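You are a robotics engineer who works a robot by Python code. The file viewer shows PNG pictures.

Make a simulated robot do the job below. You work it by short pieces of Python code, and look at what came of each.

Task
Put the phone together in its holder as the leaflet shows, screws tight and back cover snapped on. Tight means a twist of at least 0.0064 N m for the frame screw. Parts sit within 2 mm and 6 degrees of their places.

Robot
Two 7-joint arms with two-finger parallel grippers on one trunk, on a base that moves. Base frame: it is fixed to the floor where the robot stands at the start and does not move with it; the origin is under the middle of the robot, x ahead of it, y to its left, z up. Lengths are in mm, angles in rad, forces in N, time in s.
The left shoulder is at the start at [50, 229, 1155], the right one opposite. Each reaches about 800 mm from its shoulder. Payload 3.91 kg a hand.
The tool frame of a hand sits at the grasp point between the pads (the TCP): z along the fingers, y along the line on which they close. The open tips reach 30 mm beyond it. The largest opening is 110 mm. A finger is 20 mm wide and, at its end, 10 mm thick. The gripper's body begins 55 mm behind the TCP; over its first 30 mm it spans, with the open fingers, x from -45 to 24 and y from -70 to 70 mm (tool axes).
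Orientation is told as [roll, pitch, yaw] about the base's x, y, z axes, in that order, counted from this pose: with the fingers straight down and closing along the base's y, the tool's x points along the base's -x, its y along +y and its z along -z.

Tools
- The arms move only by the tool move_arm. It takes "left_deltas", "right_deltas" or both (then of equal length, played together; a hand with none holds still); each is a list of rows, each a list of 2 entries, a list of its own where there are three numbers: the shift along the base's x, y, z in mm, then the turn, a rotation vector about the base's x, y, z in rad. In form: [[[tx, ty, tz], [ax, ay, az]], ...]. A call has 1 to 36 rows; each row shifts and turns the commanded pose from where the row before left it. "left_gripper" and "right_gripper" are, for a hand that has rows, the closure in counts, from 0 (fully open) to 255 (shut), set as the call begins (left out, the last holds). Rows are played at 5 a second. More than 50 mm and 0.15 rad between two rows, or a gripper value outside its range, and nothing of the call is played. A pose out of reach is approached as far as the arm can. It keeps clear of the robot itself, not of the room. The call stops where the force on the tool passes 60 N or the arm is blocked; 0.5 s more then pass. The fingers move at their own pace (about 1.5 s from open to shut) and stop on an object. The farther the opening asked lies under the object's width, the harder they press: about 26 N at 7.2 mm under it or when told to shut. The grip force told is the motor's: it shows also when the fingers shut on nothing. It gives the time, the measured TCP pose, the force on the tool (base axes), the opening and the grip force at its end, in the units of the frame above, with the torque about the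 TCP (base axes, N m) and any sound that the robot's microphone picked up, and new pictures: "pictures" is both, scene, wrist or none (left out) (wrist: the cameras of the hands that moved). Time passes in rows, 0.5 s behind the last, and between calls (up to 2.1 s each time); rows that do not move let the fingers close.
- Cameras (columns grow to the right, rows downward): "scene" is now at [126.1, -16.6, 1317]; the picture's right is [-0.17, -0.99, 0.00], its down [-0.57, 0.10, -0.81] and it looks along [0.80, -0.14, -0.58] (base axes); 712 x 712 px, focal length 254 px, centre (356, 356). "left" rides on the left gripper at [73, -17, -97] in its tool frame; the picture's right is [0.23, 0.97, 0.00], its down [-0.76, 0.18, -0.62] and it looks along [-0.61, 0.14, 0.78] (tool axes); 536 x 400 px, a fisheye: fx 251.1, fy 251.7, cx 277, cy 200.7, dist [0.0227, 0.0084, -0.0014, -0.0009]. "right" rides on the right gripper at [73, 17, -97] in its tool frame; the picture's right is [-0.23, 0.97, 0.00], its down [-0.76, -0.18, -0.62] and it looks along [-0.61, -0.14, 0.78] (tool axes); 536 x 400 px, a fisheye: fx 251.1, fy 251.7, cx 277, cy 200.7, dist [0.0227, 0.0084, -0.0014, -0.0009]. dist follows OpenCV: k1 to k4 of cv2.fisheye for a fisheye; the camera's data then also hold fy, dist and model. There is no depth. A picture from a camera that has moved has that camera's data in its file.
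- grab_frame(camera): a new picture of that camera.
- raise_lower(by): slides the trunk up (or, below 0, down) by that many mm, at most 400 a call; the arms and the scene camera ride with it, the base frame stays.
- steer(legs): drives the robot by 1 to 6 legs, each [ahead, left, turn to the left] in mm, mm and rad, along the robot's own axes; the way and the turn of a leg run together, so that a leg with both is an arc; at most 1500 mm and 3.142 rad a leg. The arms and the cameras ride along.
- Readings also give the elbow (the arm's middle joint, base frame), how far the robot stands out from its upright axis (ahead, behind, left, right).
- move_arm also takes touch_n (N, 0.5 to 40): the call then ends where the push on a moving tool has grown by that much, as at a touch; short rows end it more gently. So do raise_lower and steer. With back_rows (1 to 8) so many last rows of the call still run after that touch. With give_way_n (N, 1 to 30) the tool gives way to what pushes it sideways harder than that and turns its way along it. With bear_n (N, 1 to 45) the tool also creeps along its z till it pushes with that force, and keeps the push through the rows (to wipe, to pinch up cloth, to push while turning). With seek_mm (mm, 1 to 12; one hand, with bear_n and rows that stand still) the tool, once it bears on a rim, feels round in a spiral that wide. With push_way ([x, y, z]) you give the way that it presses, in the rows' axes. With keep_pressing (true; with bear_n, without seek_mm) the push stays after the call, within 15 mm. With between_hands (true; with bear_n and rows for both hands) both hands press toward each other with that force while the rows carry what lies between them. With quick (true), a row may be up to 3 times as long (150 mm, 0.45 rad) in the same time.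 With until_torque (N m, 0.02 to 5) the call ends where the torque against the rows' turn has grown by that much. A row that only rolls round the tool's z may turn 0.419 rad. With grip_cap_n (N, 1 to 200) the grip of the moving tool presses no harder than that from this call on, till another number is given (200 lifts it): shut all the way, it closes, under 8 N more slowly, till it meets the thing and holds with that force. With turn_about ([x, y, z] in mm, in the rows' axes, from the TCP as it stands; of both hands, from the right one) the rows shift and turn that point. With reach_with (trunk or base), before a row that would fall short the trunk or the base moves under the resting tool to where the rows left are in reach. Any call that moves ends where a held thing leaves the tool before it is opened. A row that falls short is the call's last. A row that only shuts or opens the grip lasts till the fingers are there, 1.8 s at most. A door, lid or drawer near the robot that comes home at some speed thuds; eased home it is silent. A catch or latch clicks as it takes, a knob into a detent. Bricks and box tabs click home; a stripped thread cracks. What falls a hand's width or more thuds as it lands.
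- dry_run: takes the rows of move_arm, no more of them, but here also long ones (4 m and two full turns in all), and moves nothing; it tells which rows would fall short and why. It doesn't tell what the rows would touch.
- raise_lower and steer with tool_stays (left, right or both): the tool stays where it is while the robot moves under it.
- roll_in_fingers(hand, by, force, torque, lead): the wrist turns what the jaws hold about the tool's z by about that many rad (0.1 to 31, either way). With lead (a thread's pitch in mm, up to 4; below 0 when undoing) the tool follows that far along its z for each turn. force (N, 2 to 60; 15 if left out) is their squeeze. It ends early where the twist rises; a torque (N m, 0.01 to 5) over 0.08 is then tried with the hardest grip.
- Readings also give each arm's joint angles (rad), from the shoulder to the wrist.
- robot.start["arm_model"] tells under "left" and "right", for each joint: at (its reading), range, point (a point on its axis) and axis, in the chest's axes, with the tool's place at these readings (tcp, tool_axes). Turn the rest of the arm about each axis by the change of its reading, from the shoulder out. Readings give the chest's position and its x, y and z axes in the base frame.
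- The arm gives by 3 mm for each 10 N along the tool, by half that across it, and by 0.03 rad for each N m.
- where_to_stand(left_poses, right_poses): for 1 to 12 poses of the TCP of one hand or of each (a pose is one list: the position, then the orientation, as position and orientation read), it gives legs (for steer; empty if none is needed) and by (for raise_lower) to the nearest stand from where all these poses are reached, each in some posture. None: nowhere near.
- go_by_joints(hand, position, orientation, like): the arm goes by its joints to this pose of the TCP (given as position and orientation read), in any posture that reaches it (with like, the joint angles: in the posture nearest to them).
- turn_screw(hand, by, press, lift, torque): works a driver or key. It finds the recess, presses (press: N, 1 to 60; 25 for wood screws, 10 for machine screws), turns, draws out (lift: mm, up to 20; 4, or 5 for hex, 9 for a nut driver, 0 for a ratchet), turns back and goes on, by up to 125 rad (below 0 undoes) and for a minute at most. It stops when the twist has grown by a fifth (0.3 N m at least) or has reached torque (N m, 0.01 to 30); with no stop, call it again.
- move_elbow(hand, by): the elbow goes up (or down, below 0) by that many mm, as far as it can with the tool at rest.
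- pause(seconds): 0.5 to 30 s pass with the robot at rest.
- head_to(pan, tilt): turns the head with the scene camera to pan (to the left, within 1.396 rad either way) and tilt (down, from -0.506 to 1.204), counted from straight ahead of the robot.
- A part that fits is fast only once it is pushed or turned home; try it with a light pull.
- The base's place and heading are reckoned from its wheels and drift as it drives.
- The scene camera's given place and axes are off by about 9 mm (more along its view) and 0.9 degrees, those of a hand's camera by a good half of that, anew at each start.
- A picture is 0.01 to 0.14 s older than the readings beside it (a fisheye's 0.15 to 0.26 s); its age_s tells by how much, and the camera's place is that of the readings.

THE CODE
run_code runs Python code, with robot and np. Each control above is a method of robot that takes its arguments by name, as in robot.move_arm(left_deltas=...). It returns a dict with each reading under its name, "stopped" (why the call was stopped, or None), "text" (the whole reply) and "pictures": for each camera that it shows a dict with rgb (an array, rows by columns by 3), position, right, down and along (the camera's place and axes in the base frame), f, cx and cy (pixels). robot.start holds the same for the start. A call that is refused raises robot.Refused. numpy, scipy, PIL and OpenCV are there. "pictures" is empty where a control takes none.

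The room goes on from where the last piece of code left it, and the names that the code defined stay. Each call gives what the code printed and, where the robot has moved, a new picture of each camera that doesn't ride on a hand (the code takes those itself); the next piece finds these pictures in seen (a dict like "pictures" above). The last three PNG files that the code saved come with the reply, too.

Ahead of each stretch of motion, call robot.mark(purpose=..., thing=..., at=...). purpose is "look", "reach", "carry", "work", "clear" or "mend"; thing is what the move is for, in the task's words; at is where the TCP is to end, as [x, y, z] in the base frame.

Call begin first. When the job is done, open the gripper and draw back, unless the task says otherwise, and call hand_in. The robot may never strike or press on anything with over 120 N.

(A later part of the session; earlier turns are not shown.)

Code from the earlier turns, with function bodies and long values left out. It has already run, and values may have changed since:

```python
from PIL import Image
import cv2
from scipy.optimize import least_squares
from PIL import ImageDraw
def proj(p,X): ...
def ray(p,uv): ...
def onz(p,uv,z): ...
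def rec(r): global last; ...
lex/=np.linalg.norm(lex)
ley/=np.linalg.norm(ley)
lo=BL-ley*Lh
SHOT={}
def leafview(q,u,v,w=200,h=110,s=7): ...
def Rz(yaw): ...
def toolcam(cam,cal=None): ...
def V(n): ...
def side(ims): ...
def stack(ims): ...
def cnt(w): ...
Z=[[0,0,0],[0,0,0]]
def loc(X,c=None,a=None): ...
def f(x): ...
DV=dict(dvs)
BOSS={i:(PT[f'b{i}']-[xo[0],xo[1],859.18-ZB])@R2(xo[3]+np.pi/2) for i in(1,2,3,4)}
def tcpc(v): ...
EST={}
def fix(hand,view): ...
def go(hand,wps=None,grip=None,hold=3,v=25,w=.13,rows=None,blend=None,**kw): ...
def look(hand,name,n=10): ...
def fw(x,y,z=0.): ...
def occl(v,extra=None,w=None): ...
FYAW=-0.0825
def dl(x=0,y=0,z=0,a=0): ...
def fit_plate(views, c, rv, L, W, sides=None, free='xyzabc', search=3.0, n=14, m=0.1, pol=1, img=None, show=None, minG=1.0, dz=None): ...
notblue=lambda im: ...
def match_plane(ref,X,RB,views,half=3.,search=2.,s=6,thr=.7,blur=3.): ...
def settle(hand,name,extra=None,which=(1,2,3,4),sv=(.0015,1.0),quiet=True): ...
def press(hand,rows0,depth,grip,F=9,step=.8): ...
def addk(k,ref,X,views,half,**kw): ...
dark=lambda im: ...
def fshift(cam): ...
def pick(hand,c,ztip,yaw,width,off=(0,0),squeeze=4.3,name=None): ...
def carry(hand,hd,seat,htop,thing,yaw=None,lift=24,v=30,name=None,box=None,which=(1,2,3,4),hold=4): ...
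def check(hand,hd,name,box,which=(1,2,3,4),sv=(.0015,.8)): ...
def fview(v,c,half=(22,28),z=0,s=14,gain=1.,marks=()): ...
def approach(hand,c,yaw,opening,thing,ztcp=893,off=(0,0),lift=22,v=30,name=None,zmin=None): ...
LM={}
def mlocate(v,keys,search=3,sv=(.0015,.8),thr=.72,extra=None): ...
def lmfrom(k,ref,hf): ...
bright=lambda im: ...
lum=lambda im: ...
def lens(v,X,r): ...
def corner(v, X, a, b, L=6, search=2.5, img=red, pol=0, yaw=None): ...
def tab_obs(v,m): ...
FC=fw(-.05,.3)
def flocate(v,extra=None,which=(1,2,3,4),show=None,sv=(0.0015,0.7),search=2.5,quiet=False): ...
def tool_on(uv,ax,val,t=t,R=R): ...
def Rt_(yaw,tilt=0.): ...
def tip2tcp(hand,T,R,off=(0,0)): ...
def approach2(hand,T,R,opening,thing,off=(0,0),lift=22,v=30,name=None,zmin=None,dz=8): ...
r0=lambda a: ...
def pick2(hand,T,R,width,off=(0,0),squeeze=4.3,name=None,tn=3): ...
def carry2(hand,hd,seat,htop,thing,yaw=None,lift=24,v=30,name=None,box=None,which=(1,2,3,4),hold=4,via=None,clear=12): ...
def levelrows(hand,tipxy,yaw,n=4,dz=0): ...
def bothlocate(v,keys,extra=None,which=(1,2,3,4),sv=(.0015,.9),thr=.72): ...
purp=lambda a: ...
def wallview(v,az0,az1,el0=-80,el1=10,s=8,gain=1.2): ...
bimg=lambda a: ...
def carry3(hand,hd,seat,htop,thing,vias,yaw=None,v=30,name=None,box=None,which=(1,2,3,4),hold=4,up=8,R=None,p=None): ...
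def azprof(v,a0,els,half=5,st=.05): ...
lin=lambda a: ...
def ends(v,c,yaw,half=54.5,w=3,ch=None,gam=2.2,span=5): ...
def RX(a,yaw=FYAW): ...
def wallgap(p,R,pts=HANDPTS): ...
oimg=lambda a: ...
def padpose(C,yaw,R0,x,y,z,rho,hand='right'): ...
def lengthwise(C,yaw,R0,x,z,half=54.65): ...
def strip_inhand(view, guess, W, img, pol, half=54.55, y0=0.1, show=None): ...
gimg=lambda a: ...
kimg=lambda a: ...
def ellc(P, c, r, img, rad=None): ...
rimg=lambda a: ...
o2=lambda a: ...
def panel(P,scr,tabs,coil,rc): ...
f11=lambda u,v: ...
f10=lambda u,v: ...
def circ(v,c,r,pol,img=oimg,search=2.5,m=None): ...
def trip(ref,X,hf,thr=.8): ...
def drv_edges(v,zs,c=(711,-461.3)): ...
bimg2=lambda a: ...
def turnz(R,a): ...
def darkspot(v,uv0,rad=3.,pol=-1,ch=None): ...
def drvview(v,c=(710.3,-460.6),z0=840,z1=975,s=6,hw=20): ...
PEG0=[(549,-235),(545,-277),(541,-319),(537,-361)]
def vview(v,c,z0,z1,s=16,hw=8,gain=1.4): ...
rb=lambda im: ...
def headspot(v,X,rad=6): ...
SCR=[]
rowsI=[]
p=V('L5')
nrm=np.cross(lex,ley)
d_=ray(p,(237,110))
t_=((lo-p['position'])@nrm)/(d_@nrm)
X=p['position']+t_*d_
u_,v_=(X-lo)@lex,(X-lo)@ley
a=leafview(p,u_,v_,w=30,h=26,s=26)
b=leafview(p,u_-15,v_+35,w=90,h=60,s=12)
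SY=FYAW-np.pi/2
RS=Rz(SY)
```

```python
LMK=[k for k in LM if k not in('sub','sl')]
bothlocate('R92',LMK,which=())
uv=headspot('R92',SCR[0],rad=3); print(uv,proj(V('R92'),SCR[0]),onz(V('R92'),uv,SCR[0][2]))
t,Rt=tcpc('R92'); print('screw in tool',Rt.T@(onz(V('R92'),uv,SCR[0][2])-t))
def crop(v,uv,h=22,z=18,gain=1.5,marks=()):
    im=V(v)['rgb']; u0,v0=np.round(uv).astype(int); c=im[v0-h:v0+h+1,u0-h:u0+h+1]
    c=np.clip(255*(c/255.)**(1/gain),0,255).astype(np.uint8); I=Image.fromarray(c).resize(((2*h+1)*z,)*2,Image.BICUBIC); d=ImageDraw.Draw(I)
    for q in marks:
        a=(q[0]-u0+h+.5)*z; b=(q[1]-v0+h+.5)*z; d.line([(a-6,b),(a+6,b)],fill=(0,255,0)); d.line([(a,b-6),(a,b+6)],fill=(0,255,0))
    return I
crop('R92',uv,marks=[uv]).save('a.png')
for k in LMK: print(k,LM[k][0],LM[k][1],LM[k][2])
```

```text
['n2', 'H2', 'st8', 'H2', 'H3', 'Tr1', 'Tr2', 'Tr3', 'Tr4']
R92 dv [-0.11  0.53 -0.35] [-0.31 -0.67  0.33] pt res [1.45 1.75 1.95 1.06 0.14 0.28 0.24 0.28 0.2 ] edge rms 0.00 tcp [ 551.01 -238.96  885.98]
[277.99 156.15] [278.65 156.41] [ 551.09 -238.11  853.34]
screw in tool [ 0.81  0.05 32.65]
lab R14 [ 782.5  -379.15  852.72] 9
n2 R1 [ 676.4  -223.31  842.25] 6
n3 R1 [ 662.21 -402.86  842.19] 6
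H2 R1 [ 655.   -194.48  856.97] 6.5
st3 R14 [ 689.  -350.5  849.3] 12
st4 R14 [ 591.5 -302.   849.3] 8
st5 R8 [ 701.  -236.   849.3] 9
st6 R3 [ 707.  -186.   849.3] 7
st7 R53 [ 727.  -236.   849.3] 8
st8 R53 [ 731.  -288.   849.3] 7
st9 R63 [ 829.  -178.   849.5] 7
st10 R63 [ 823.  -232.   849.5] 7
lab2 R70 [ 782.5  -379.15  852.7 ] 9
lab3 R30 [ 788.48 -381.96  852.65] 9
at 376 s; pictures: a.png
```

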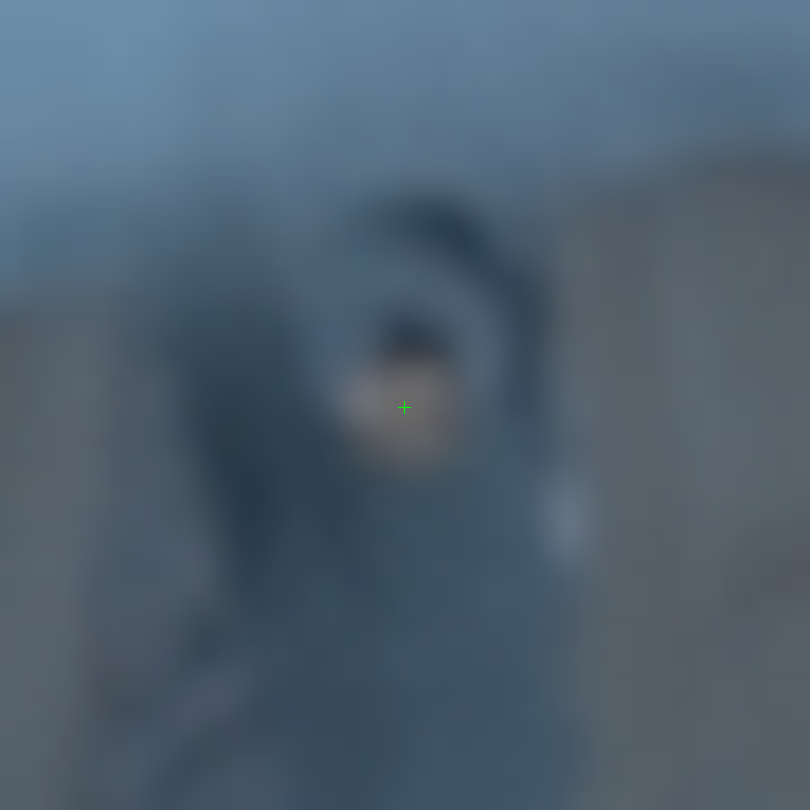

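```python
def scr_in_tool(v,k,z=None):
    uv=headspot(v,SCR[k],rad=3); X=onz(V(v),uv,SCR[k][2]); t,Rt=tcpc(v); return Rt.T@(X-t),uv,X
r=go('right',rows=[dl(z=-1.6),dl(z=-1.4),dl(z=-.8),dl(z=-.45)],hold=3,touch_n=3)
look('right','R93'); bothlocate('R93',LMK,which=())
s_,uv,X=scr_in_tool('R93',0); print(s_,X, 'reading depth',SCR[0][2]-(last['right_position'][2]-30))
crop('R93',uv,marks=[uv]).save('a.png')
```

```text
t=378.0 right pos [550.4, -238.1, 882.1] ori [-0.007, 0.004, -1.653] F [0.1, 0.2, 0.7] w 12.3 g 0.0 stopped: None
    ["right joints allow a turn about the tool's z of: [3.142, -2.967]"]
    est [ 551.01 -238.96  881.73] [   -1.33     1.35 -1652.31] M [-0.01, 0.0, -0.02]
['n2', 'H2', 'st8', 'H2', 'H3', 'Tr1', 'Tr2', 'Tr3', 'Tr4']
R93 dv [ 0.05  0.79 -0.14] [-0.14 -0.53 -0.91] pt res [1.99 1.7  1.82 1.01 0.15 0.23 0.16 0.39 0.22] edge rms 0.00 tcp [ 551.27 -238.02  882.11]
[-0.52  0.2  28.77] [ 551.41 -238.51  853.34] reading depth 1.2357360748437713
at 378 s; pictures: scene, a.png
```

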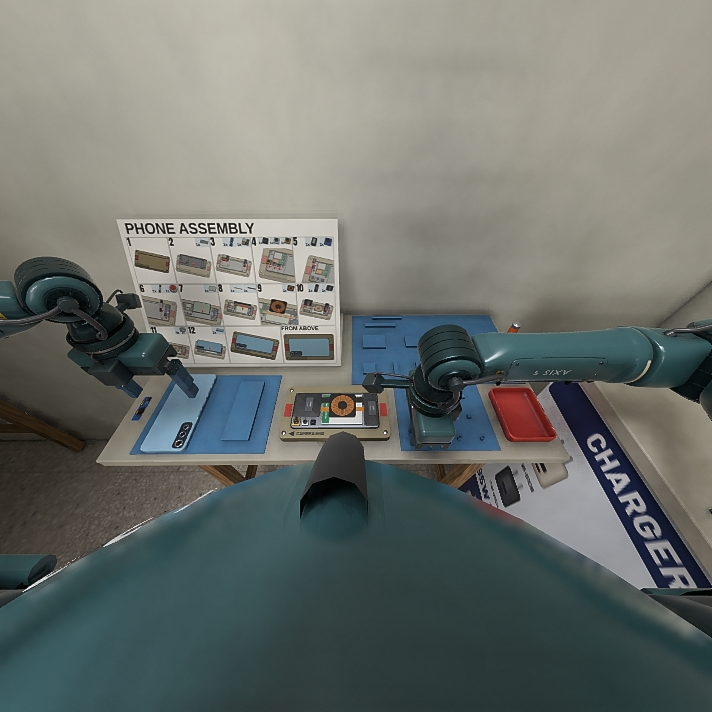

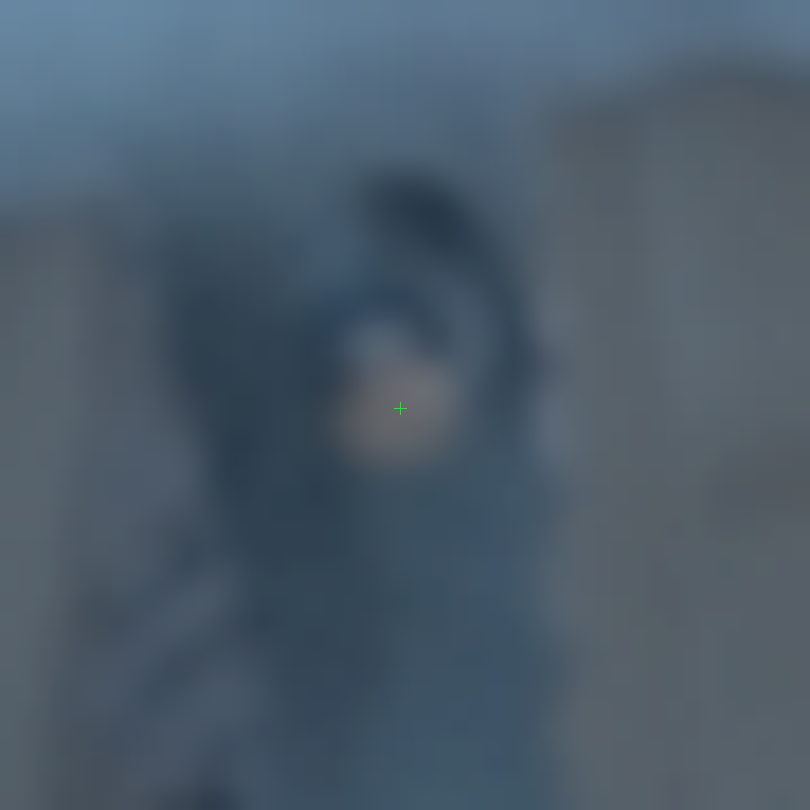

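```python
Rt=EST['right'][1]; d_=Rt@np.array([s_[0]-1.0,s_[1]-0.19,0])+[0,0,-.45]
r=go('right',rows=[[list(map(float,d_/2)),[0,0,0]]]*2,hold=3,touch_n=3)
look('right','R94'); bothlocate('R94',LMK,which=())
s_,uv,X=scr_in_tool('R94',0); print(s_,X, 'reading depth',SCR[0][2]-(last['right_position'][2]-30))
crop('R94',uv,marks=[uv]).save('a.png')
```

```text
t=379.2 right pos [549.5, -240.9, 882.1] ori [-0.003, 0.003, -1.654] F [-0.7, 0.2, -0.2] w 12.3 g 0.0 stopped: None
    ["right joints allow a turn about the tool's z of: [3.142, -2.967]"]
    est [ 551.16 -239.53  881.66] [   -0.81     1.27 -1651.7 ] M [-0.01, 0.01, 0.01]
['n2', 'H2', 'st7', 'st8', 'H2', 'H3', 'Tr1', 'Tr2', 'Tr3', 'Tr4']
R94 dv [-0.44  0.83 -0.17] [-0.99  0.4   0.43] pt res [1.78 1.86 2.97 1.84 1.38 0.14 0.24 0.25 0.12 0.29] edge rms 0.00 tcp [ 550.12 -239.85  881.6 ]
[ 1.31  0.94 28.27] [ 551.16 -238.59  853.34] reading depth 1.2357360748437713
at 379 s; pictures: scene, a.png
```

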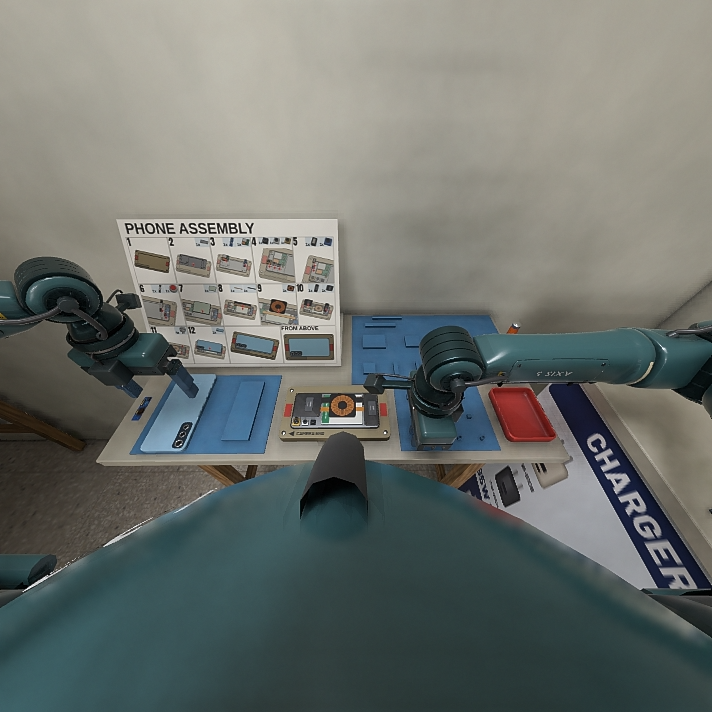

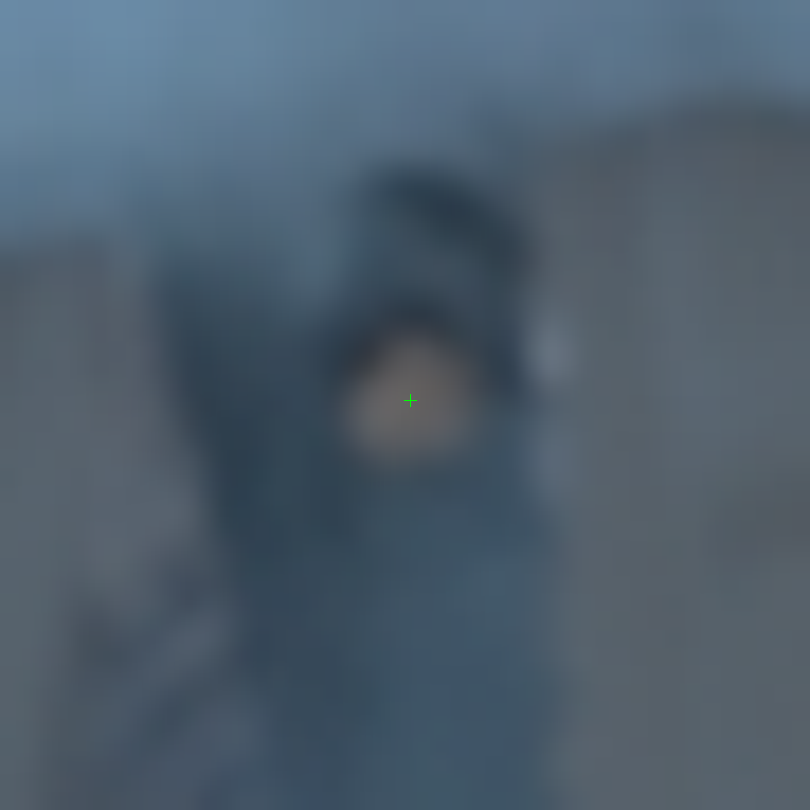

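```python
prev=None
for i in range(5,95):
    v=f'R{i}'
    if v not in SHOT or v not in DV or 'tcp_read' not in SHOT[v]: prev=None; continue
    p=SHOT[v]; post=tcpc(v)[0]; pri=p['tcp']; rd=p['tcp_read']
    if prev is not None:
        cmd=pri-prev[0]
        if np.linalg.norm(cmd)<15: print(v,'t',p['read']['time_s'],'cmd',np.round(cmd,1),'innov',np.round(post-pri,2),'dread-cmd',np.round(rd-prev[1]-cmd,2),'read-post',np.round(rd-post,2),'w',p['read']['right_gripper_width'])
        else: print(v,'--- big; read-post',np.round(rd-post,2),'innov',np.round(post-pri,2))
    prev=(post,rd)
```

```text
R14 --- big; read-post [-0.31 -1.12 -0.08] innov [ 0.52  0.35 -0.69]
R17 t 118.3 cmd [ 0.2  0.2 -6. ] innov [0.06 0.77 0.61] dread-cmd [-0.25  0.1   1.73] read-post [ 0.   -0.86  0.39] w 9.1
R18 t 120.4 cmd [-0.1 -2.8  6.9] innov [-0.22 -0.83 -0.68] dread-cmd [ 0.04 -0.37 -1.12] read-post [ 0.26 -0.4  -0.05] w 14.1
R19 --- big; read-post [-0.67 -1.37 -0.43] innov [ 0.37 -0.13  0.15]
R20 t 130.3 cmd [ -0.3   0.6 -12. ] innov [ 1.01  0.14 -0.73] dread-cmd [ 1.38  2.27 -0.47] read-post [-0.29  0.76 -0.17] w 11.4
R21 --- big; read-post [-1.18 -0.29  0.35] innov [-0.09 -0.07  0.26]
R22 t 138.6 cmd [ 1.   0.8 -5.7] innov [0.55 0.67 0.58] dread-cmd [ 2.34  0.9  -0.25] read-post [ 0.61 -0.06 -0.48] w 11.4
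R23 t 140.7 cmd [0.1 0.2 7.8] innov [-0.13 -0.17  0.04] dread-cmd [-1.52 -1.79  0.43] read-post [-0.79 -1.68 -0.09] w 16.5
R24 --- big; read-post [-0.3  -0.56  0.6 ] innov [-0.46  0.78 -0.39]
R25 t 149.9 cmd [  0.8  -0.8 -12.4] innov [ 0.09 -0.38 -0.51] dread-cmd [ 0.69 -1.39 -1.5 ] read-post [ 0.31 -1.57 -0.39] w 13.2
R26 --- big; read-post [-0.85 -1.33 -0.12] innov [ 0.51 -0.43  0.43]
R27 t 155.5 cmd [-0.3  1.4 -3. ] innov [ 0.51 -0.21 -0.67] dread-cmd [ 1.64  1.02 -0.2 ] read-post [ 0.28 -0.1   0.35] w 13.2
R28 t 158.9 cmd [-0.5  0.1 -2.1] innov [-0.6   0.04  0.09] dread-cmd [-0.41  0.46 -0.35] read-post [ 0.47  0.32 -0.09] w 13.2
R29 t 161.1 cmd [0.7 0.9 8.3] innov [-0.18  0.35 -0.19] dread-cmd [ 0.02  0.15 -0.6 ] read-post [ 0.67  0.12 -0.5 ] w 18.2
R30 --- big; read-post [-0.65 -0.55  0.11] innov [0.17 0.23 0.38]
R31 t 171.3 cmd [-0.7  0.3 -8.2] innov [-0.45 -0.04  0.24] dread-cmd [-0.33  0.89 -0.61] read-post [-0.53  0.38 -0.74] w 7.9
R32 --- big; read-post [0.8  0.53 0.03] innov [-0.11 -0.08  0.  ]
R33 t 178.4 cmd [ 0.5  1.5 -2.9] innov [0.27 0.8  0.78] dread-cmd [0.12 0.68 1.2 ] read-post [0.65 0.41 0.45] w 7.9
R34 t 179.9 cmd [-0.2 -0.7 -2.2] innov [0.1  0.6  0.76] dread-cmd [-0.79  0.79 -0.45] read-post [-0.24  0.6  -0.76] w 7.9
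R35 t 181.0 cmd [-0.1 -0.6  0.1] innov [ 0.1  -0.36 -0.02] dread-cmd [-0.05 -0.65  1.2 ] read-post [-0.38  0.31  0.46] w 7.9
R36 t 183.2 cmd [0.  0.  5.7] innov [-0.02 -0.07 -0.36] dread-cmd [ 0.7 -0.4 -0.1] read-post [ 0.34 -0.02  0.72] w 13.0
R37 --- big; read-post [-0.84  0.63 -1.01] innov [1.17 0.   0.17]
R38 t 193.0 cmd [-2.2 -0.6 -8.7] innov [-0.8  -0.24 -0.48] dread-cmd [-1.04 -1.29 -1.29] read-post [-1.09 -0.42 -1.82] w 8.2
R39 --- big; read-post [-0.15 -0.44 -0.44] innov [ 0.07 -0.03  0.05]
R40 t 199.1 cmd [-0.4  0.5 -3.8] innov [-0.16  0.18  0.14] dread-cmd [-0.89  0.81 -0.5 ] read-post [-0.88  0.19 -1.08] w 8.2
R41 t 201.3 cmd [0. 0. 5.] innov [ 0.09 -0.44 -0.4 ] dread-cmd [-0.1  0.   0.4] read-post [-1.07  0.62 -0.28] w 13.0
R42 --- big; read-post [-1.11  1.02 -1.41] innov [ 0.18 -0.49  0.71]
R43 t 210.6 cmd [ 0.1  0.2 -8.8] innov [0.59 0.74 0.1 ] dread-cmd [0.78 0.94 1.11] read-post [-0.91  1.22 -0.4 ] w 8.5
R44 --- big; read-post [-0.37  1.32  0.58] innov [-0.02  0.02  0.01]
R45 t 216.3 cmd [ 0.2 -0.  -4.2] innov [ 0.45 -0.1  -0.06] dread-cmd [ 0.2  -1.38 -1.2 ] read-post [-0.61  0.03 -0.56] w 8.4
R46 t 218.5 cmd [0. 0. 5.] innov [0.36 0.   1.11] dread-cmd [ 0.6 -0.2 -0.1] read-post [-0.37 -0.17 -1.77] w 13.4
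R47 --- big; read-post [-0.35 -0.08  0.84] innov [-0.07  0.83 -0.63]
R48 t 228.7 cmd [ 0.8 -0.6 -8.1] innov [-0.03  0.1  -0.47] dread-cmd [ 0.26  0.35 -0.54] read-post [-0.06  0.17  0.77] w 8.9
R49 --- big; read-post [ 0.67 -0.84 -1.51] innov [-0.1   0.21  0.41]
R50 t 234.2 cmd [ 1.3  0.4 -3.7] innov [-0.25 -0.38  0.46] dread-cmd [-1.34 -0.39  2.5 ] read-post [-0.42 -0.84  0.53] w 8.9
R51 t 236.0 cmd [ 0.3  0.3 -3. ] innov [ 0.52  0.55 -0.21] dread-cmd [ 1.32  1.57 -1.1 ] read-post [ 0.39  0.18 -0.36] w 8.9
R52 t 238.2 cmd [0.  0.  6.2] innov [-0.18 -0.01  0.05] dread-cmd [ 0.5 -0.9  0. ] read-post [ 1.06 -0.71 -0.41] w 12.9
R53 --- big; read-post [ 0.63 -0.65  0.02] innov [-0.04  0.16 -0.23]
R54 t 248.8 cmd [ 0.1  0.4 -9.5] innov [-0.63 -0.46  0.5 ] dread-cmd [-0.69  1.09 -0.72] read-post [ 0.58  0.9  -1.2 ] w 77.5
R55 --- big; read-post [ 0.68 -0.17  0.13] innov [-0.01  0.04 -0.04]
R56 t 254.7 cmd [ 0.3 -1.6 -3.5] innov [ 0.93 -0.48  0.14] dread-cmd [ 0.43 -1.07 -0.9 ] read-post [ 0.19 -0.76 -0.91] w 77.5
R57 t 256.1 cmd [-0.7  0.5 -2.1] innov [ 0.04 -0.46  1.37] dread-cmd [0.31 0.74 0.91] read-post [ 0.46  0.44 -1.37] w 77.5
R58 t 257.2 cmd [-0.1  0.7  0.1] innov [-0.57  0.13 -0.01] dread-cmd [ 0.34 -0.51  1.25] read-post [ 1.38 -0.2  -0.11] w 77.5
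R59 t 258.1 cmd [ 0.3 -0.  -0.1] innov [-0.3   0.    0.15] dread-cmd [-0.35  0.03  0.1 ] read-post [ 1.32 -0.18 -0.15] w 77.5
R60 t 260.3 cmd [0.  0.  5.8] innov [0.44 0.01 0.21] dread-cmd [-0.6  0.3 -0.3] read-post [ 0.28  0.11 -0.67] w 81.2
R63 --- big; read-post [ 0.16  0.4  -0.67] innov [-0.03  0.35  0.48]
R64 t 275.0 cmd [  0.8  -6.5 -12.2] innov [-0.69  1.61  1.18] dread-cmd [ 0.05 -0.03  0.37] read-post [ 0.89 -1.23 -1.48] w 109.8
R65 t 276.9 cmd [-0.  -0.4 -0.6] innov [-0.24 -0.22  0.45] dread-cmd [ 0.84 -0.25  1.8 ] read-post [ 1.97 -1.27 -0.13] w 108.8
R66 --- big; read-post [ 1.32  0.49 -1.26] innov [-0.01 -0.03 -0.04]
R67 t 284.2 cmd [-1.1  0.5 -4.3] innov [-0.21  0.24  0.37] dread-cmd [-0.49  1.01  1.26] read-post [ 1.05  1.26 -0.37] w 108.8
R68 t 286.4 cmd [0. 0. 7.] innov [-0.16  0.11 -0.25] dread-cmd [0.1 0.  0. ] read-post [ 1.31  1.15 -0.12] w 110.0
R69 --- big; read-post [ 0.68 -0.94 -0.23] innov [-0.06  0.86  0.23]
R70 --- big; read-post [ 0.66  0.14 -0.54] innov [-0.06 -0.44 -0.37]
R71 t 302.6 cmd [-0.4 -5.6 -9.8] innov [ 0.85 -0.13  0.92] dread-cmd [ 0.39 -0.58  0.62] read-post [ 0.2  -0.31 -0.84] w 109.6
R72 t 303.8 cmd [0. 0. 0.] innov [ 0.25  0.15 -0.31] dread-cmd [ 0.  -0.1  0.3] read-post [-0.05 -0.56 -0.24] w 108.7
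R73 --- big; read-post [ 1.41  0.11 -1.94] innov [-0.01 -0.01  0.01]
R74 t 310.9 cmd [ 0.5 -0.  -5.5] innov [-0.7   0.2   0.19] dread-cmd [-0.7  -0.16  2.4 ] read-post [ 1.42 -0.25  0.27] w 108.7
R75 t 313.1 cmd [0. 0. 6.] innov [ 0.32 -0.03 -0.2 ] dread-cmd [ 0.5 -0.5 -1.3] read-post [ 1.6  -0.72 -0.82] w 109.9
R78 t 322.6 cmd [ 0.7 -0.1 -8.7] innov [0.46 0.15 0.07] dread-cmd [ 0.96  1.06 -0.76] read-post [ 0.79  0.37 -0.67] w 51.5
R79 --- big; read-post [0.87 0.28 0.49] innov [ 0.    0.01 -0.01]
R80 t 328.9 cmd [ 0.1  0.6 -4. ] innov [0.08 0.43 0.1 ] dread-cmd [-1.15 -0.15 -0.  ] read-post [-0.36 -0.29  0.39] w 51.5
R81 t 331.3 cmd [0. 0. 5.] innov [-0.44 -0.65  1.12] dread-cmd [ 1.1 -1.5  0.5] read-post [ 1.18 -1.14 -0.24] w 56.4
R82 --- big; read-post [ 0.23 -0.82  0.88] innov [-0.23  0.47  0.02]
R83 t 344.5 cmd [-1.   0.  -7.3] innov [ 0.19  0.3  -0.23] dread-cmd [-0.08 -0.3  -0.88] read-post [-0.05 -1.42  0.23] w 18.0
R84 t 345.6 cmd [0.  0.  0.1] innov [ 0.06  0.35 -0.08] dread-cmd [ 0.   0.3 -0.1] read-post [-0.11 -1.47  0.21] w 14.5
R85 --- big; read-post [-1.17  0.5  -0.26] innov [ 1.14 -1.36  0.09]
R86 t 353.6 cmd [-1.2  1.8 -6.3] innov [-0.37 -0.6   0.66] dread-cmd [ 0.98 -0.37  0.26] read-post [ 0.18  0.73 -0.66] w 14.5
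R87 --- big; read-post [-1.79 -0.19 -0.73] innov [ 0.39  0.83 -0.11]
R88 t 362.6 cmd [ 9.7 -1.5 -8.6] innov [0.14 0.7  0.82] dread-cmd [2.19 0.37 0.73] read-post [ 0.26 -0.52 -0.82] w 14.0
R89 --- big; read-post [-0.87  0.92 -0.08] innov [ 0.04 -0.85 -0.02]
R90 t 369.9 cmd [ 0.3  0.7 -5.7] innov [ 0.12 -0.1  -0.6 ] dread-cmd [ 0.72 -0.49  0.08] read-post [-0.27  0.53  0.6 ] w 14.0
R93 t 378.0 cmd [ 0.   0.  -4.2] innov [0.26 0.95 0.38] dread-cmd [-0.7   1.8   0.15] read-post [-0.87 -0.08 -0.01] w 12.3
R94 t 379.2 cmd [-0.1 -1.5 -0.5] innov [-1.04 -0.32 -0.05] dread-cmd [-0.79 -1.29  0.45] read-post [-0.62 -1.05  0.5 ] w 12.3
at 379 s; pictures: none, as the robot has not moved
```

```python
Rt=EST['right'][1]; d_=Rt@np.array([0.5,0.25,0])+[0,0,0.05]
r=go('right',rows=[[list(map(float,d_)),[0,0,0]]],hold=3)
look('right','R95'); bothlocate('R95',LMK,which=())
s_,uv,X=scr_in_tool('R95',0); print(s_,X, 'reading depth',SCR[0][2]-(last['right_position'][2]-30))
ims=[crop('R95',uv,marks=[uv])]
if abs(s_[1]-.19)<.45 and 27.7<s_[2]<28.9:
    r=go('right',rows=[Z]*5,grip=254,hold=0)
    look('right','R96'); DV['R96']=np.zeros(6); ims.append(crop('R96',uv,marks=[uv]))
side(ims).save('a.png')
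```

```text
t=380.1 right pos [551.8, -239.5, 880.5] ori [-0.003, 0.003, -1.654] F [0.5, 0.4, -0.7] w 12.3 g 0.0 stopped: None
    ["right joints allow a turn about the tool's z of: [3.142, -2.967]"]
    est [ 550.41 -239.37  881.65] [   -0.38     0.72 -1651.05] M [0.02, 0.02, 0.03]
['n2', 'H2', 'st8', 'H2', 'H3', 'Tr1', 'Tr2', 'Tr3', 'Tr4']
R95 dv [-0.07  0.59  0.19] [ 0.67 -0.59 -0.05] pt res [2.22 1.84 1.7  1.06 0.15 0.27 0.26 0.28 0.22] edge rms 0.00 tcp [ 551.26 -239.14  881.33]
[ 0.73 -0.28 28.  ] [ 551.05 -238.38  853.34] reading depth 2.835736074843794
at 380 s; pictures: scene, a.png
```

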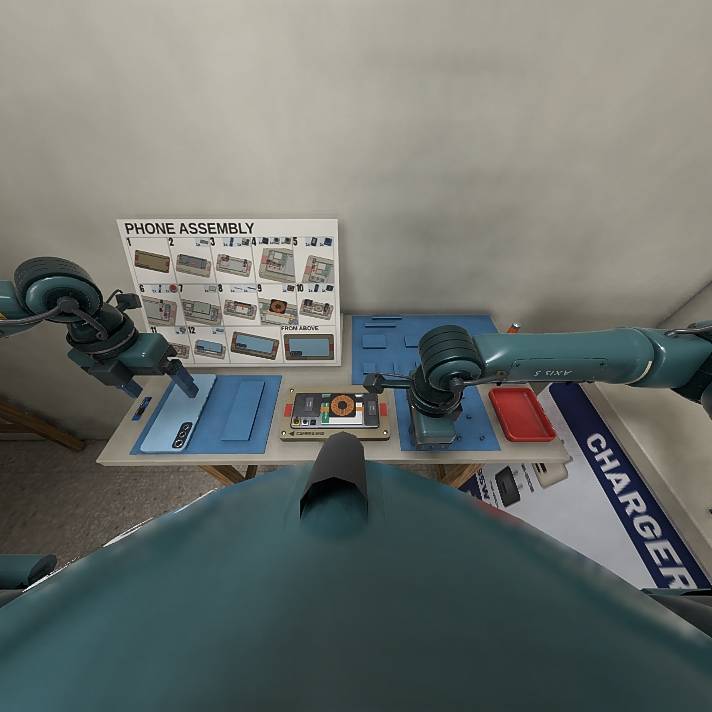

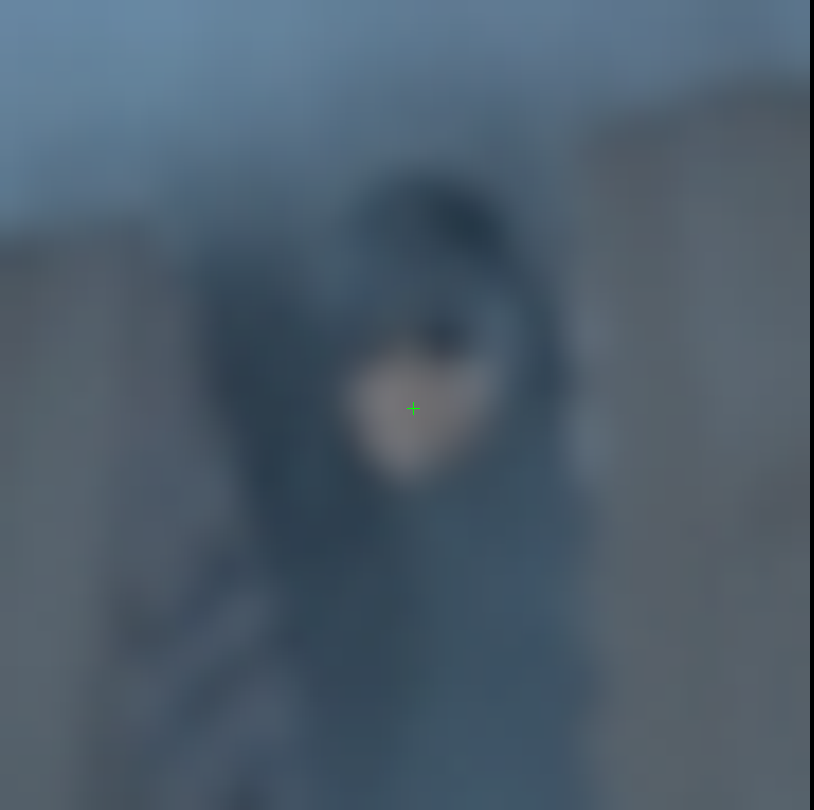

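```python
r=go('right',rows=[Z]*5,grip=254,hold=0)
look('right','R96'); bothlocate('R96',LMK,which=())
side([crop('R95',uv,marks=[uv]),crop('R96',uv,marks=[uv],gain=2.)]).save('a.png')
```

```text
t=381.5 right pos [551.9, -239.5, 880.5] ori [-0.003, 0.003, -1.654] F [0.7, -0.1, 0.4] w 3.1 g 26.3 stopped: None
    ["right joints allow a turn about the tool's z of: [3.142, -2.967]"]
    est [ 551.26 -239.14  881.33] [    0.17     0.53 -1650.82] M [0.02, 0.0, 0.0]
['n2', 'H2', 'st8', 'H2', 'H3', 'Tr1', 'Tr2', 'Tr3', 'Tr4']
R96 dv [-0.19  0.59  0.07] [ 0.07 -0.1  -0.09] pt res [2.23 1.84 1.66 1.05 0.13 0.24 0.23 0.37 0.23] edge rms 0.00 tcp [ 551.43 -239.07  881.35]
at 382 s; pictures: scene, a.png
```

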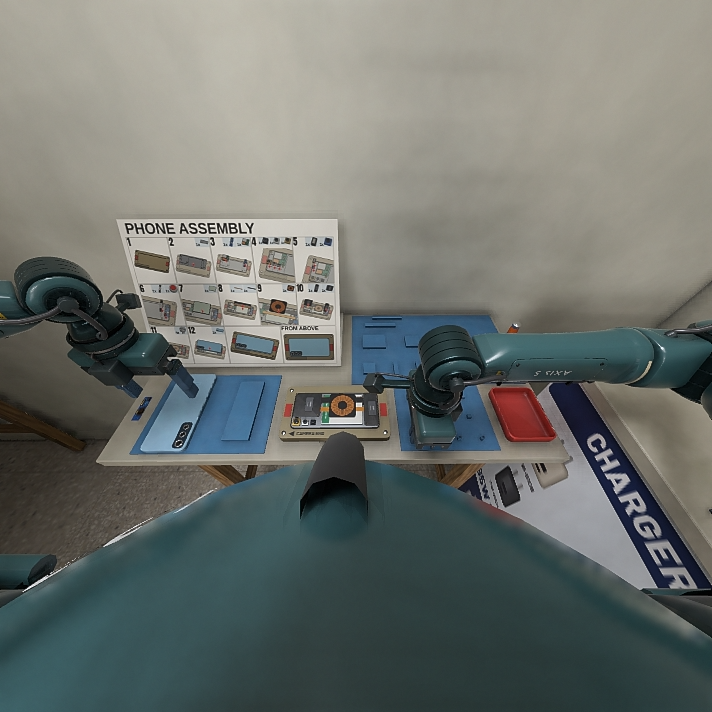

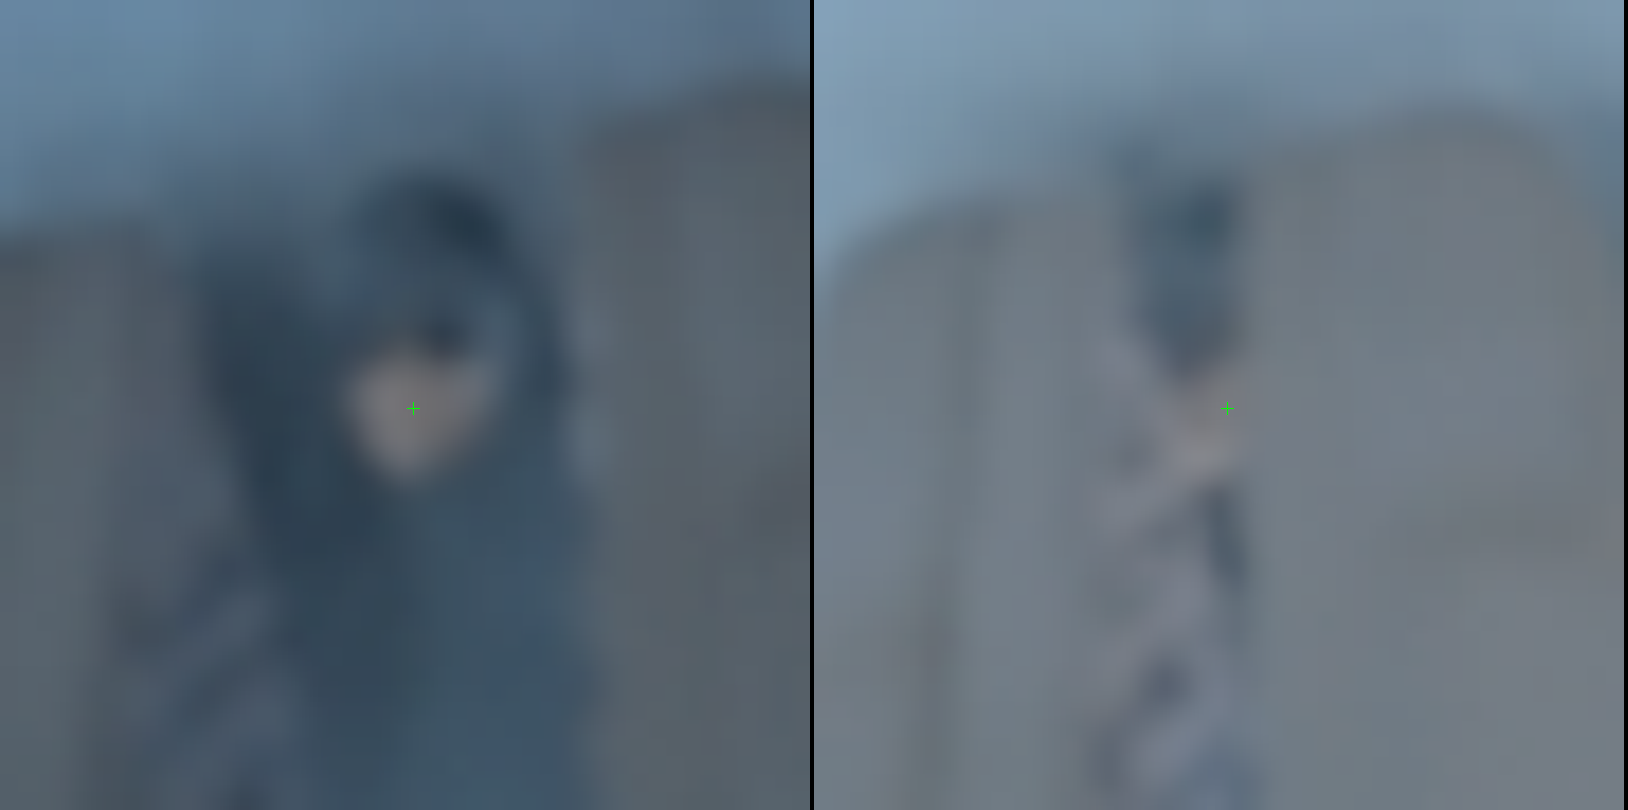

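```python
SH=np.array([0.75,0.12,28.0]); SL=4.5
def scr_tcp(R,k,tipz,back=0.,sh=None):
    sh=SH if sh is None else sh
    return fw(BOSS[k][0],BOSS[k][1],tipz)-R@(sh+[back,0,SL])
def scr_carry(k,name,thing,R=None):
    R=RS if R is None else R
    p=scr_tcp(R,k,7.5,back=9); p0=EST['right'][0]
    robot.mark(purpose='carry',thing=thing,at=list(map(float,scr_tcp(R,k,3))))
    dirn=p-p0; dirn[2]=0; dirn/=np.linalg.norm(dirn); zt=FC[2]+30+17
    go('right',[(p0+[0,0,2],None,1.),(p0+[0,0,8],None,6),(np.r_[(p0+dirn*14)[:2],zt-4],None,12),(np.r_[(p0+dirn*40)[:2],zt],None,26),(np.r_[(p-dirn*24)[:2],zt],R,30),(p-dirn*5+[0,0,2.5],R,11),(p,R,4)],hold=4)
    look('right',name); flocate(name,which=()); fix('right',name)
    t,Rt=tcpc(name); print('tip',loc(t+Rt@(SH+[0,0,SL]),FC,FYAW))
scr_carry(4,'R97','first screw')
uvh=proj(V('R97'),fw(BOSS[4][0],BOSS[4][1],3.5))
side([crop('R97',uvh,marks=[uvh],gain=1.8),crop('R97',uv,marks=[uv],gain=2.)]).save('a.png')
Image.fromarray(V('R97')['rgb']).resize((1072,800),Image.BICUBIC).save('b.png')
```

```text
t=385.8 right pos [651.3, -34.3, 898.9] ori [0.002, 0.001, -1.653] F [-0.8, -0.9, -0.2] w 2.9 g 26.3 stopped: None
    ["right joints allow a turn about the tool's z of: [3.316, -2.967]"]
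    est [652.26 -34.34 898.79] [    0.6      0.3  -1653.21] M [-0.01, 0.02, 0.02]
['H1', 'H4', 'tr', 'tx1', 'tx2', 'Tl1', 'Tl3', 'Tl2', 'Tl4']
R97 dv [-0.42 -0.24 -0.54] [-0.73  0.38 -0.2 ] pt res [0.15 0.11 0.07 0.08 0.45 0.03 0.14 0.03 0.12] edge rms 0.00 tcp [651.47 -34.31 899.22]
tip [29.35 67.54  7.97]
at 386 s; pictures: scene, a.png, b.png
```

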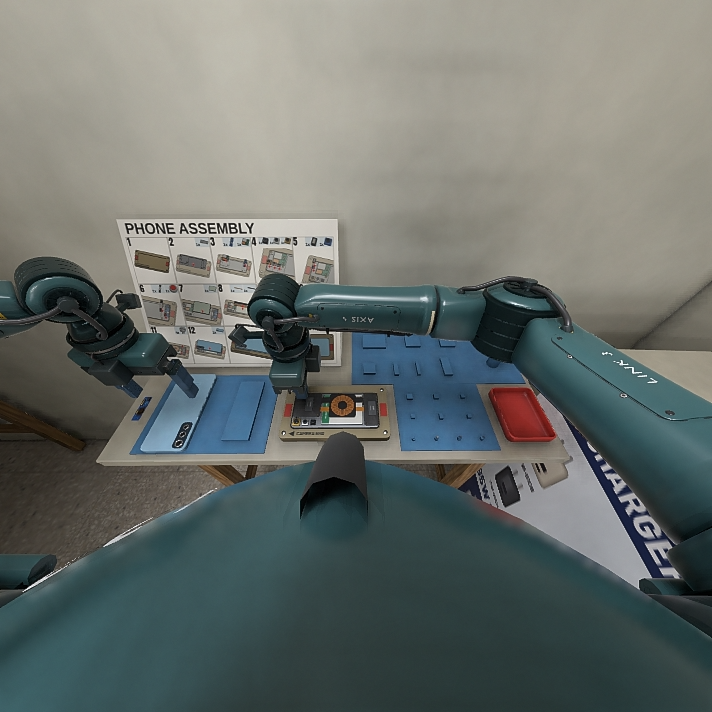

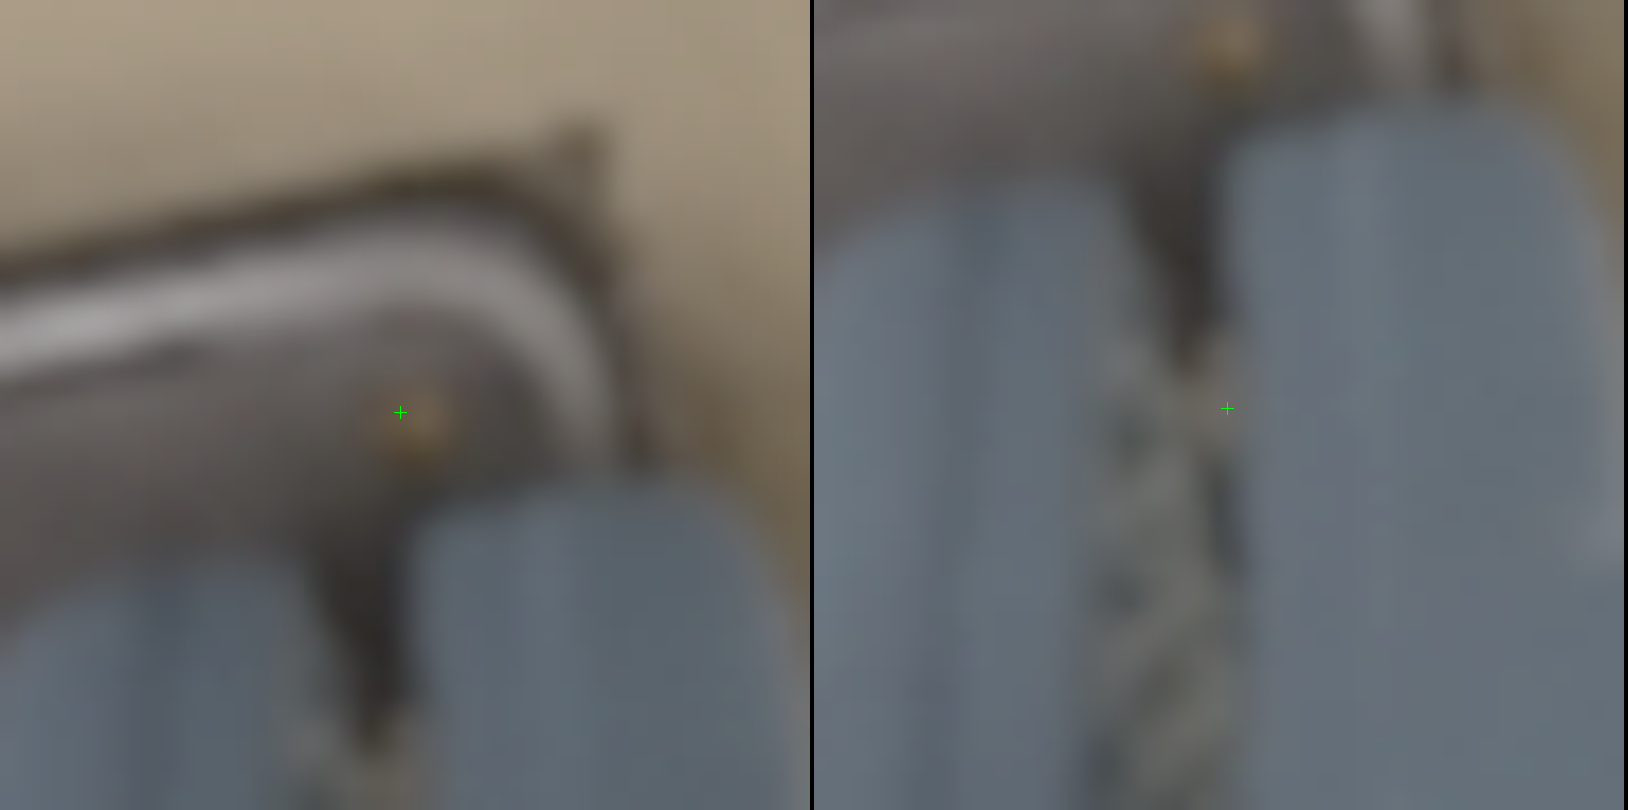

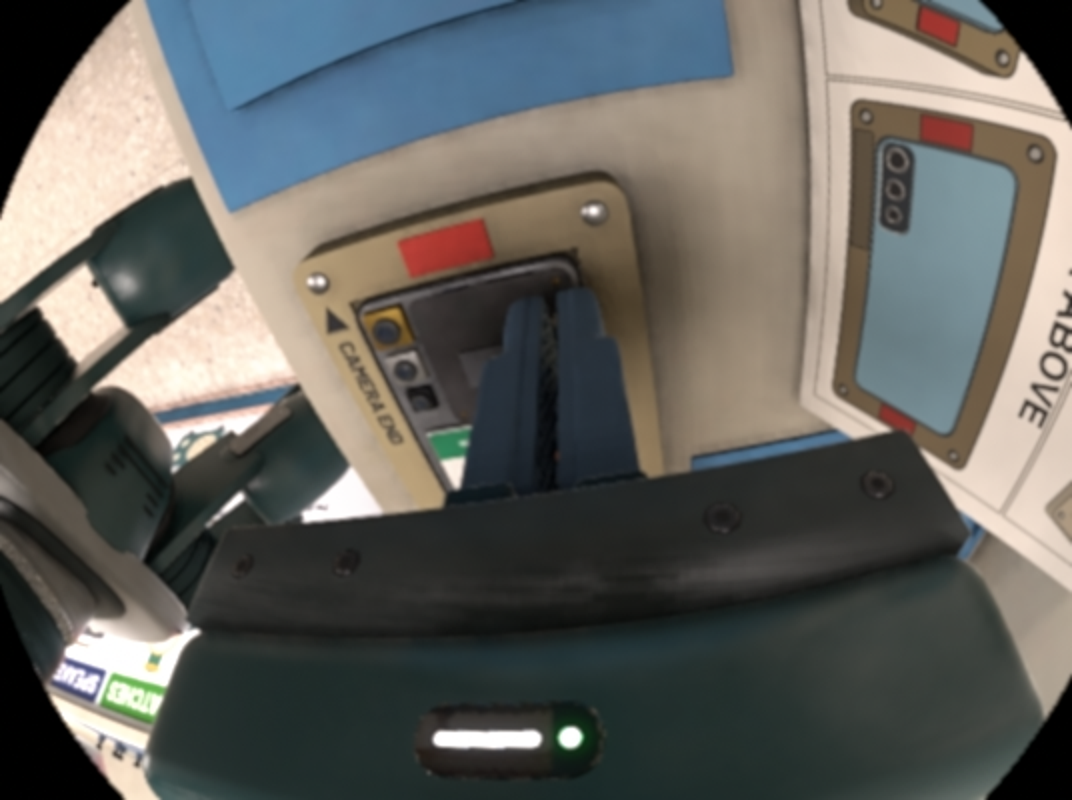

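```python
def stretch(v,uv,h=12,z=32,marks=(),ch=None):
    im=V(v)['rgb'].astype(float); u0,v0=np.round(uv).astype(int); c=im[v0-h:v0+h+1,u0-h:u0+h+1]
    if ch is not None: c=np.repeat(ch(c)[...,None],3,2)
    lo_,hi_=np.percentile(c,[.5,99.7]); c=np.clip((c-lo_)/(hi_-lo_)*255,0,255).astype(np.uint8)
    I=Image.fromarray(c).resize(((2*h+1)*z,)*2,Image.BICUBIC); d=ImageDraw.Draw(I)
    for q in marks:
        a=(q[0]-u0+h+.5)*z; b=(q[1]-v0+h+.5)*z; d.line([(a-6,b),(a+6,b)],fill=(0,255,0)); d.line([(a,b-6),(a,b+6)],fill=(0,255,0))
    return I
look('right','R97',n=24); flocate('R97',which=()); fix('right','R97')
tc=toolcam('right'); mk=[proj(tc,SH),proj(tc,SH+[0,0,SL])]
stack([side([stretch(v,uv,z=20,marks=mk) for v in ('R95','R96','R97')]),side([stretch(v,uv,z=20,marks=mk,ch=lambda c:c[...,0]-.7*c[...,2]) for v in ('R95','R96','R97')])]).save('a.png')
def holespot(v,k,rad=2.5):
    u=headspot(v,fw(BOSS[k][0],BOSS[k][1],3.5),rad=rad); return u,loc(onz(V(v),u,FC[2]+3.5),FC,FYAW)
print(holespot('R97',4),holespot('R90',4),holespot('R86',1),holespot('R86',2),BOSS)
```

```text
['H1', 'H4', 'tr', 'tx1', 'tx2', 'Tl1', 'Tl3', 'Tl2', 'Tl4']
R97 dv [-0.14  0.17 -0.25] [-0.04 -0.02 -0.02] pt res [0.13 0.12 0.09 0.1  0.41 0.05 0.12 0.1  0.06] edge rms 0.00 tcp [651.46 -34.29 899.24]
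(array([277.5 , 139.47]), array([30.95, 76.48,  3.5 ])) (array([225.38, 131.77]), array([30.15, 76.96,  3.5 ])) (array([243.79, 114.08]), array([ 30.31, -58.24,   3.5 ])) (array([271.37, 201.69]), array([-32.51, -58.85,   3.5 ])) {1: array([ 30.72, -58.02,   2.99]), 2: array([-31.18, -58.09,   2.99]), 3: array([-13.02,  32.98,   3.  ]), 4: array([30.54, 76.6 ,  3.  ])}
at 386 s; pictures: a.png
```

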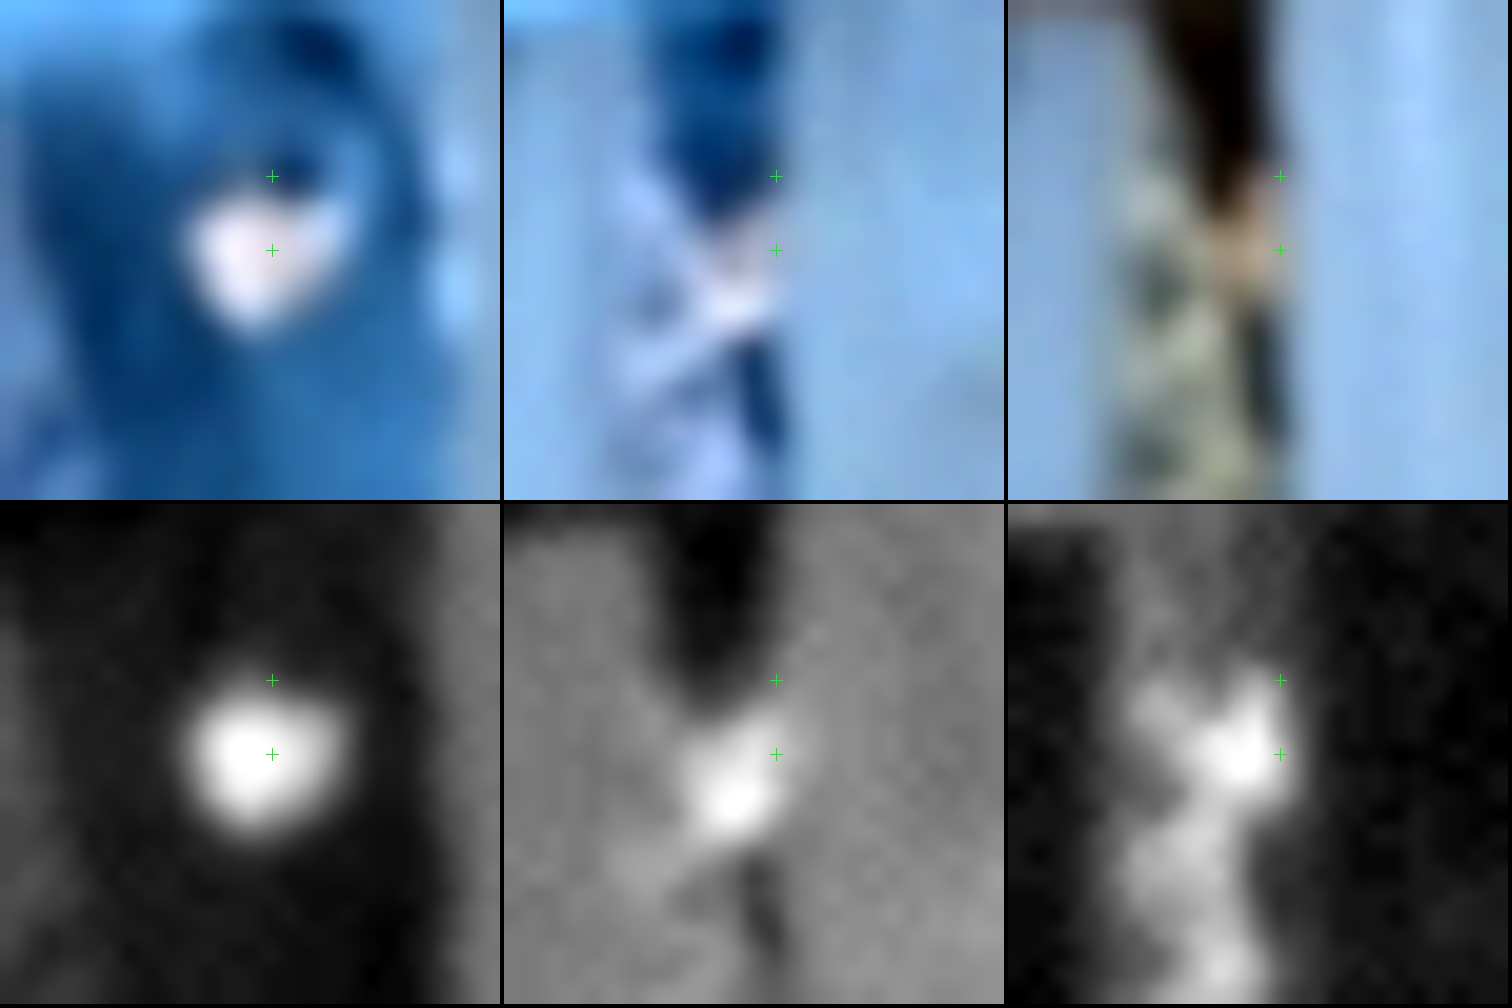

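```python
SH=np.array([1.15,0.12,28.6])
dx,dy=1.07,8.6
rows=[dl(dx*.55,dy*.55,-.3),dl(dx*.35,dy*.35,-.5),dl(dx*.1,dy*.1,-.7)]+[dl(z=-.5)]*11
r=go('right',rows=rows,hold=1,touch_n=2.5)
look('right','R98',n=16); flocate('R98',which=()); fix('right','R98')
t,Rt=tcpc('R98'); print('tip',loc(t+Rt@(SH+[0,0,SL]),FC,FYAW),'fingertips',t[2]-30-FC[2])
uvh=proj(V('R98'),fw(30.7,76.55,3.5))
side([stretch(v,uv,z=26,marks=mk+([uvh] if v=='R98' else [])) for v in ('R97','R98')]).save('a.png')
```

```text
t=389.4 right pos [653.5, -26.8, 891.7] ori [0.002, 0.001, -1.653] F [0.5, -0.4, 0.9] w 2.9 g 25.7 stopped: stopped in row 15 (right hand): the force on the tool changed by as much as was asked; the commanded pose now lies on the row's line, as far along as the tool got
    ["right joints allow a turn about the tool's z of: [3.316, -2.967]", "stopped in row 15 (right hand): the force on the tool changed by as much as was asked; the commanded pose now lies on the row's line, as far along as the tool got"]
    est [653.23 -25.81 891.7 ] [   -0.06    -0.12 -1652.63] M [0.01, 0.01, 0.01]
['H1', 'H4', 'tr', 'tx1', 'tx2', 'Tl1', 'Tl3', 'Tl2', 'Tl4']
R98 dv [-0.61  0.23 -0.47] [ 0.34  0.62 -0.77] pt res [0.19 0.11 0.08 0.1  0.68 0.24 0.13 0.18 0.21] edge rms 0.00 tcp [653.56 -25.98 892.73]
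tip [30.73 76.39  0.88] fingertips 3.9844780665362123
at 389 s; pictures: scene, a.png
```

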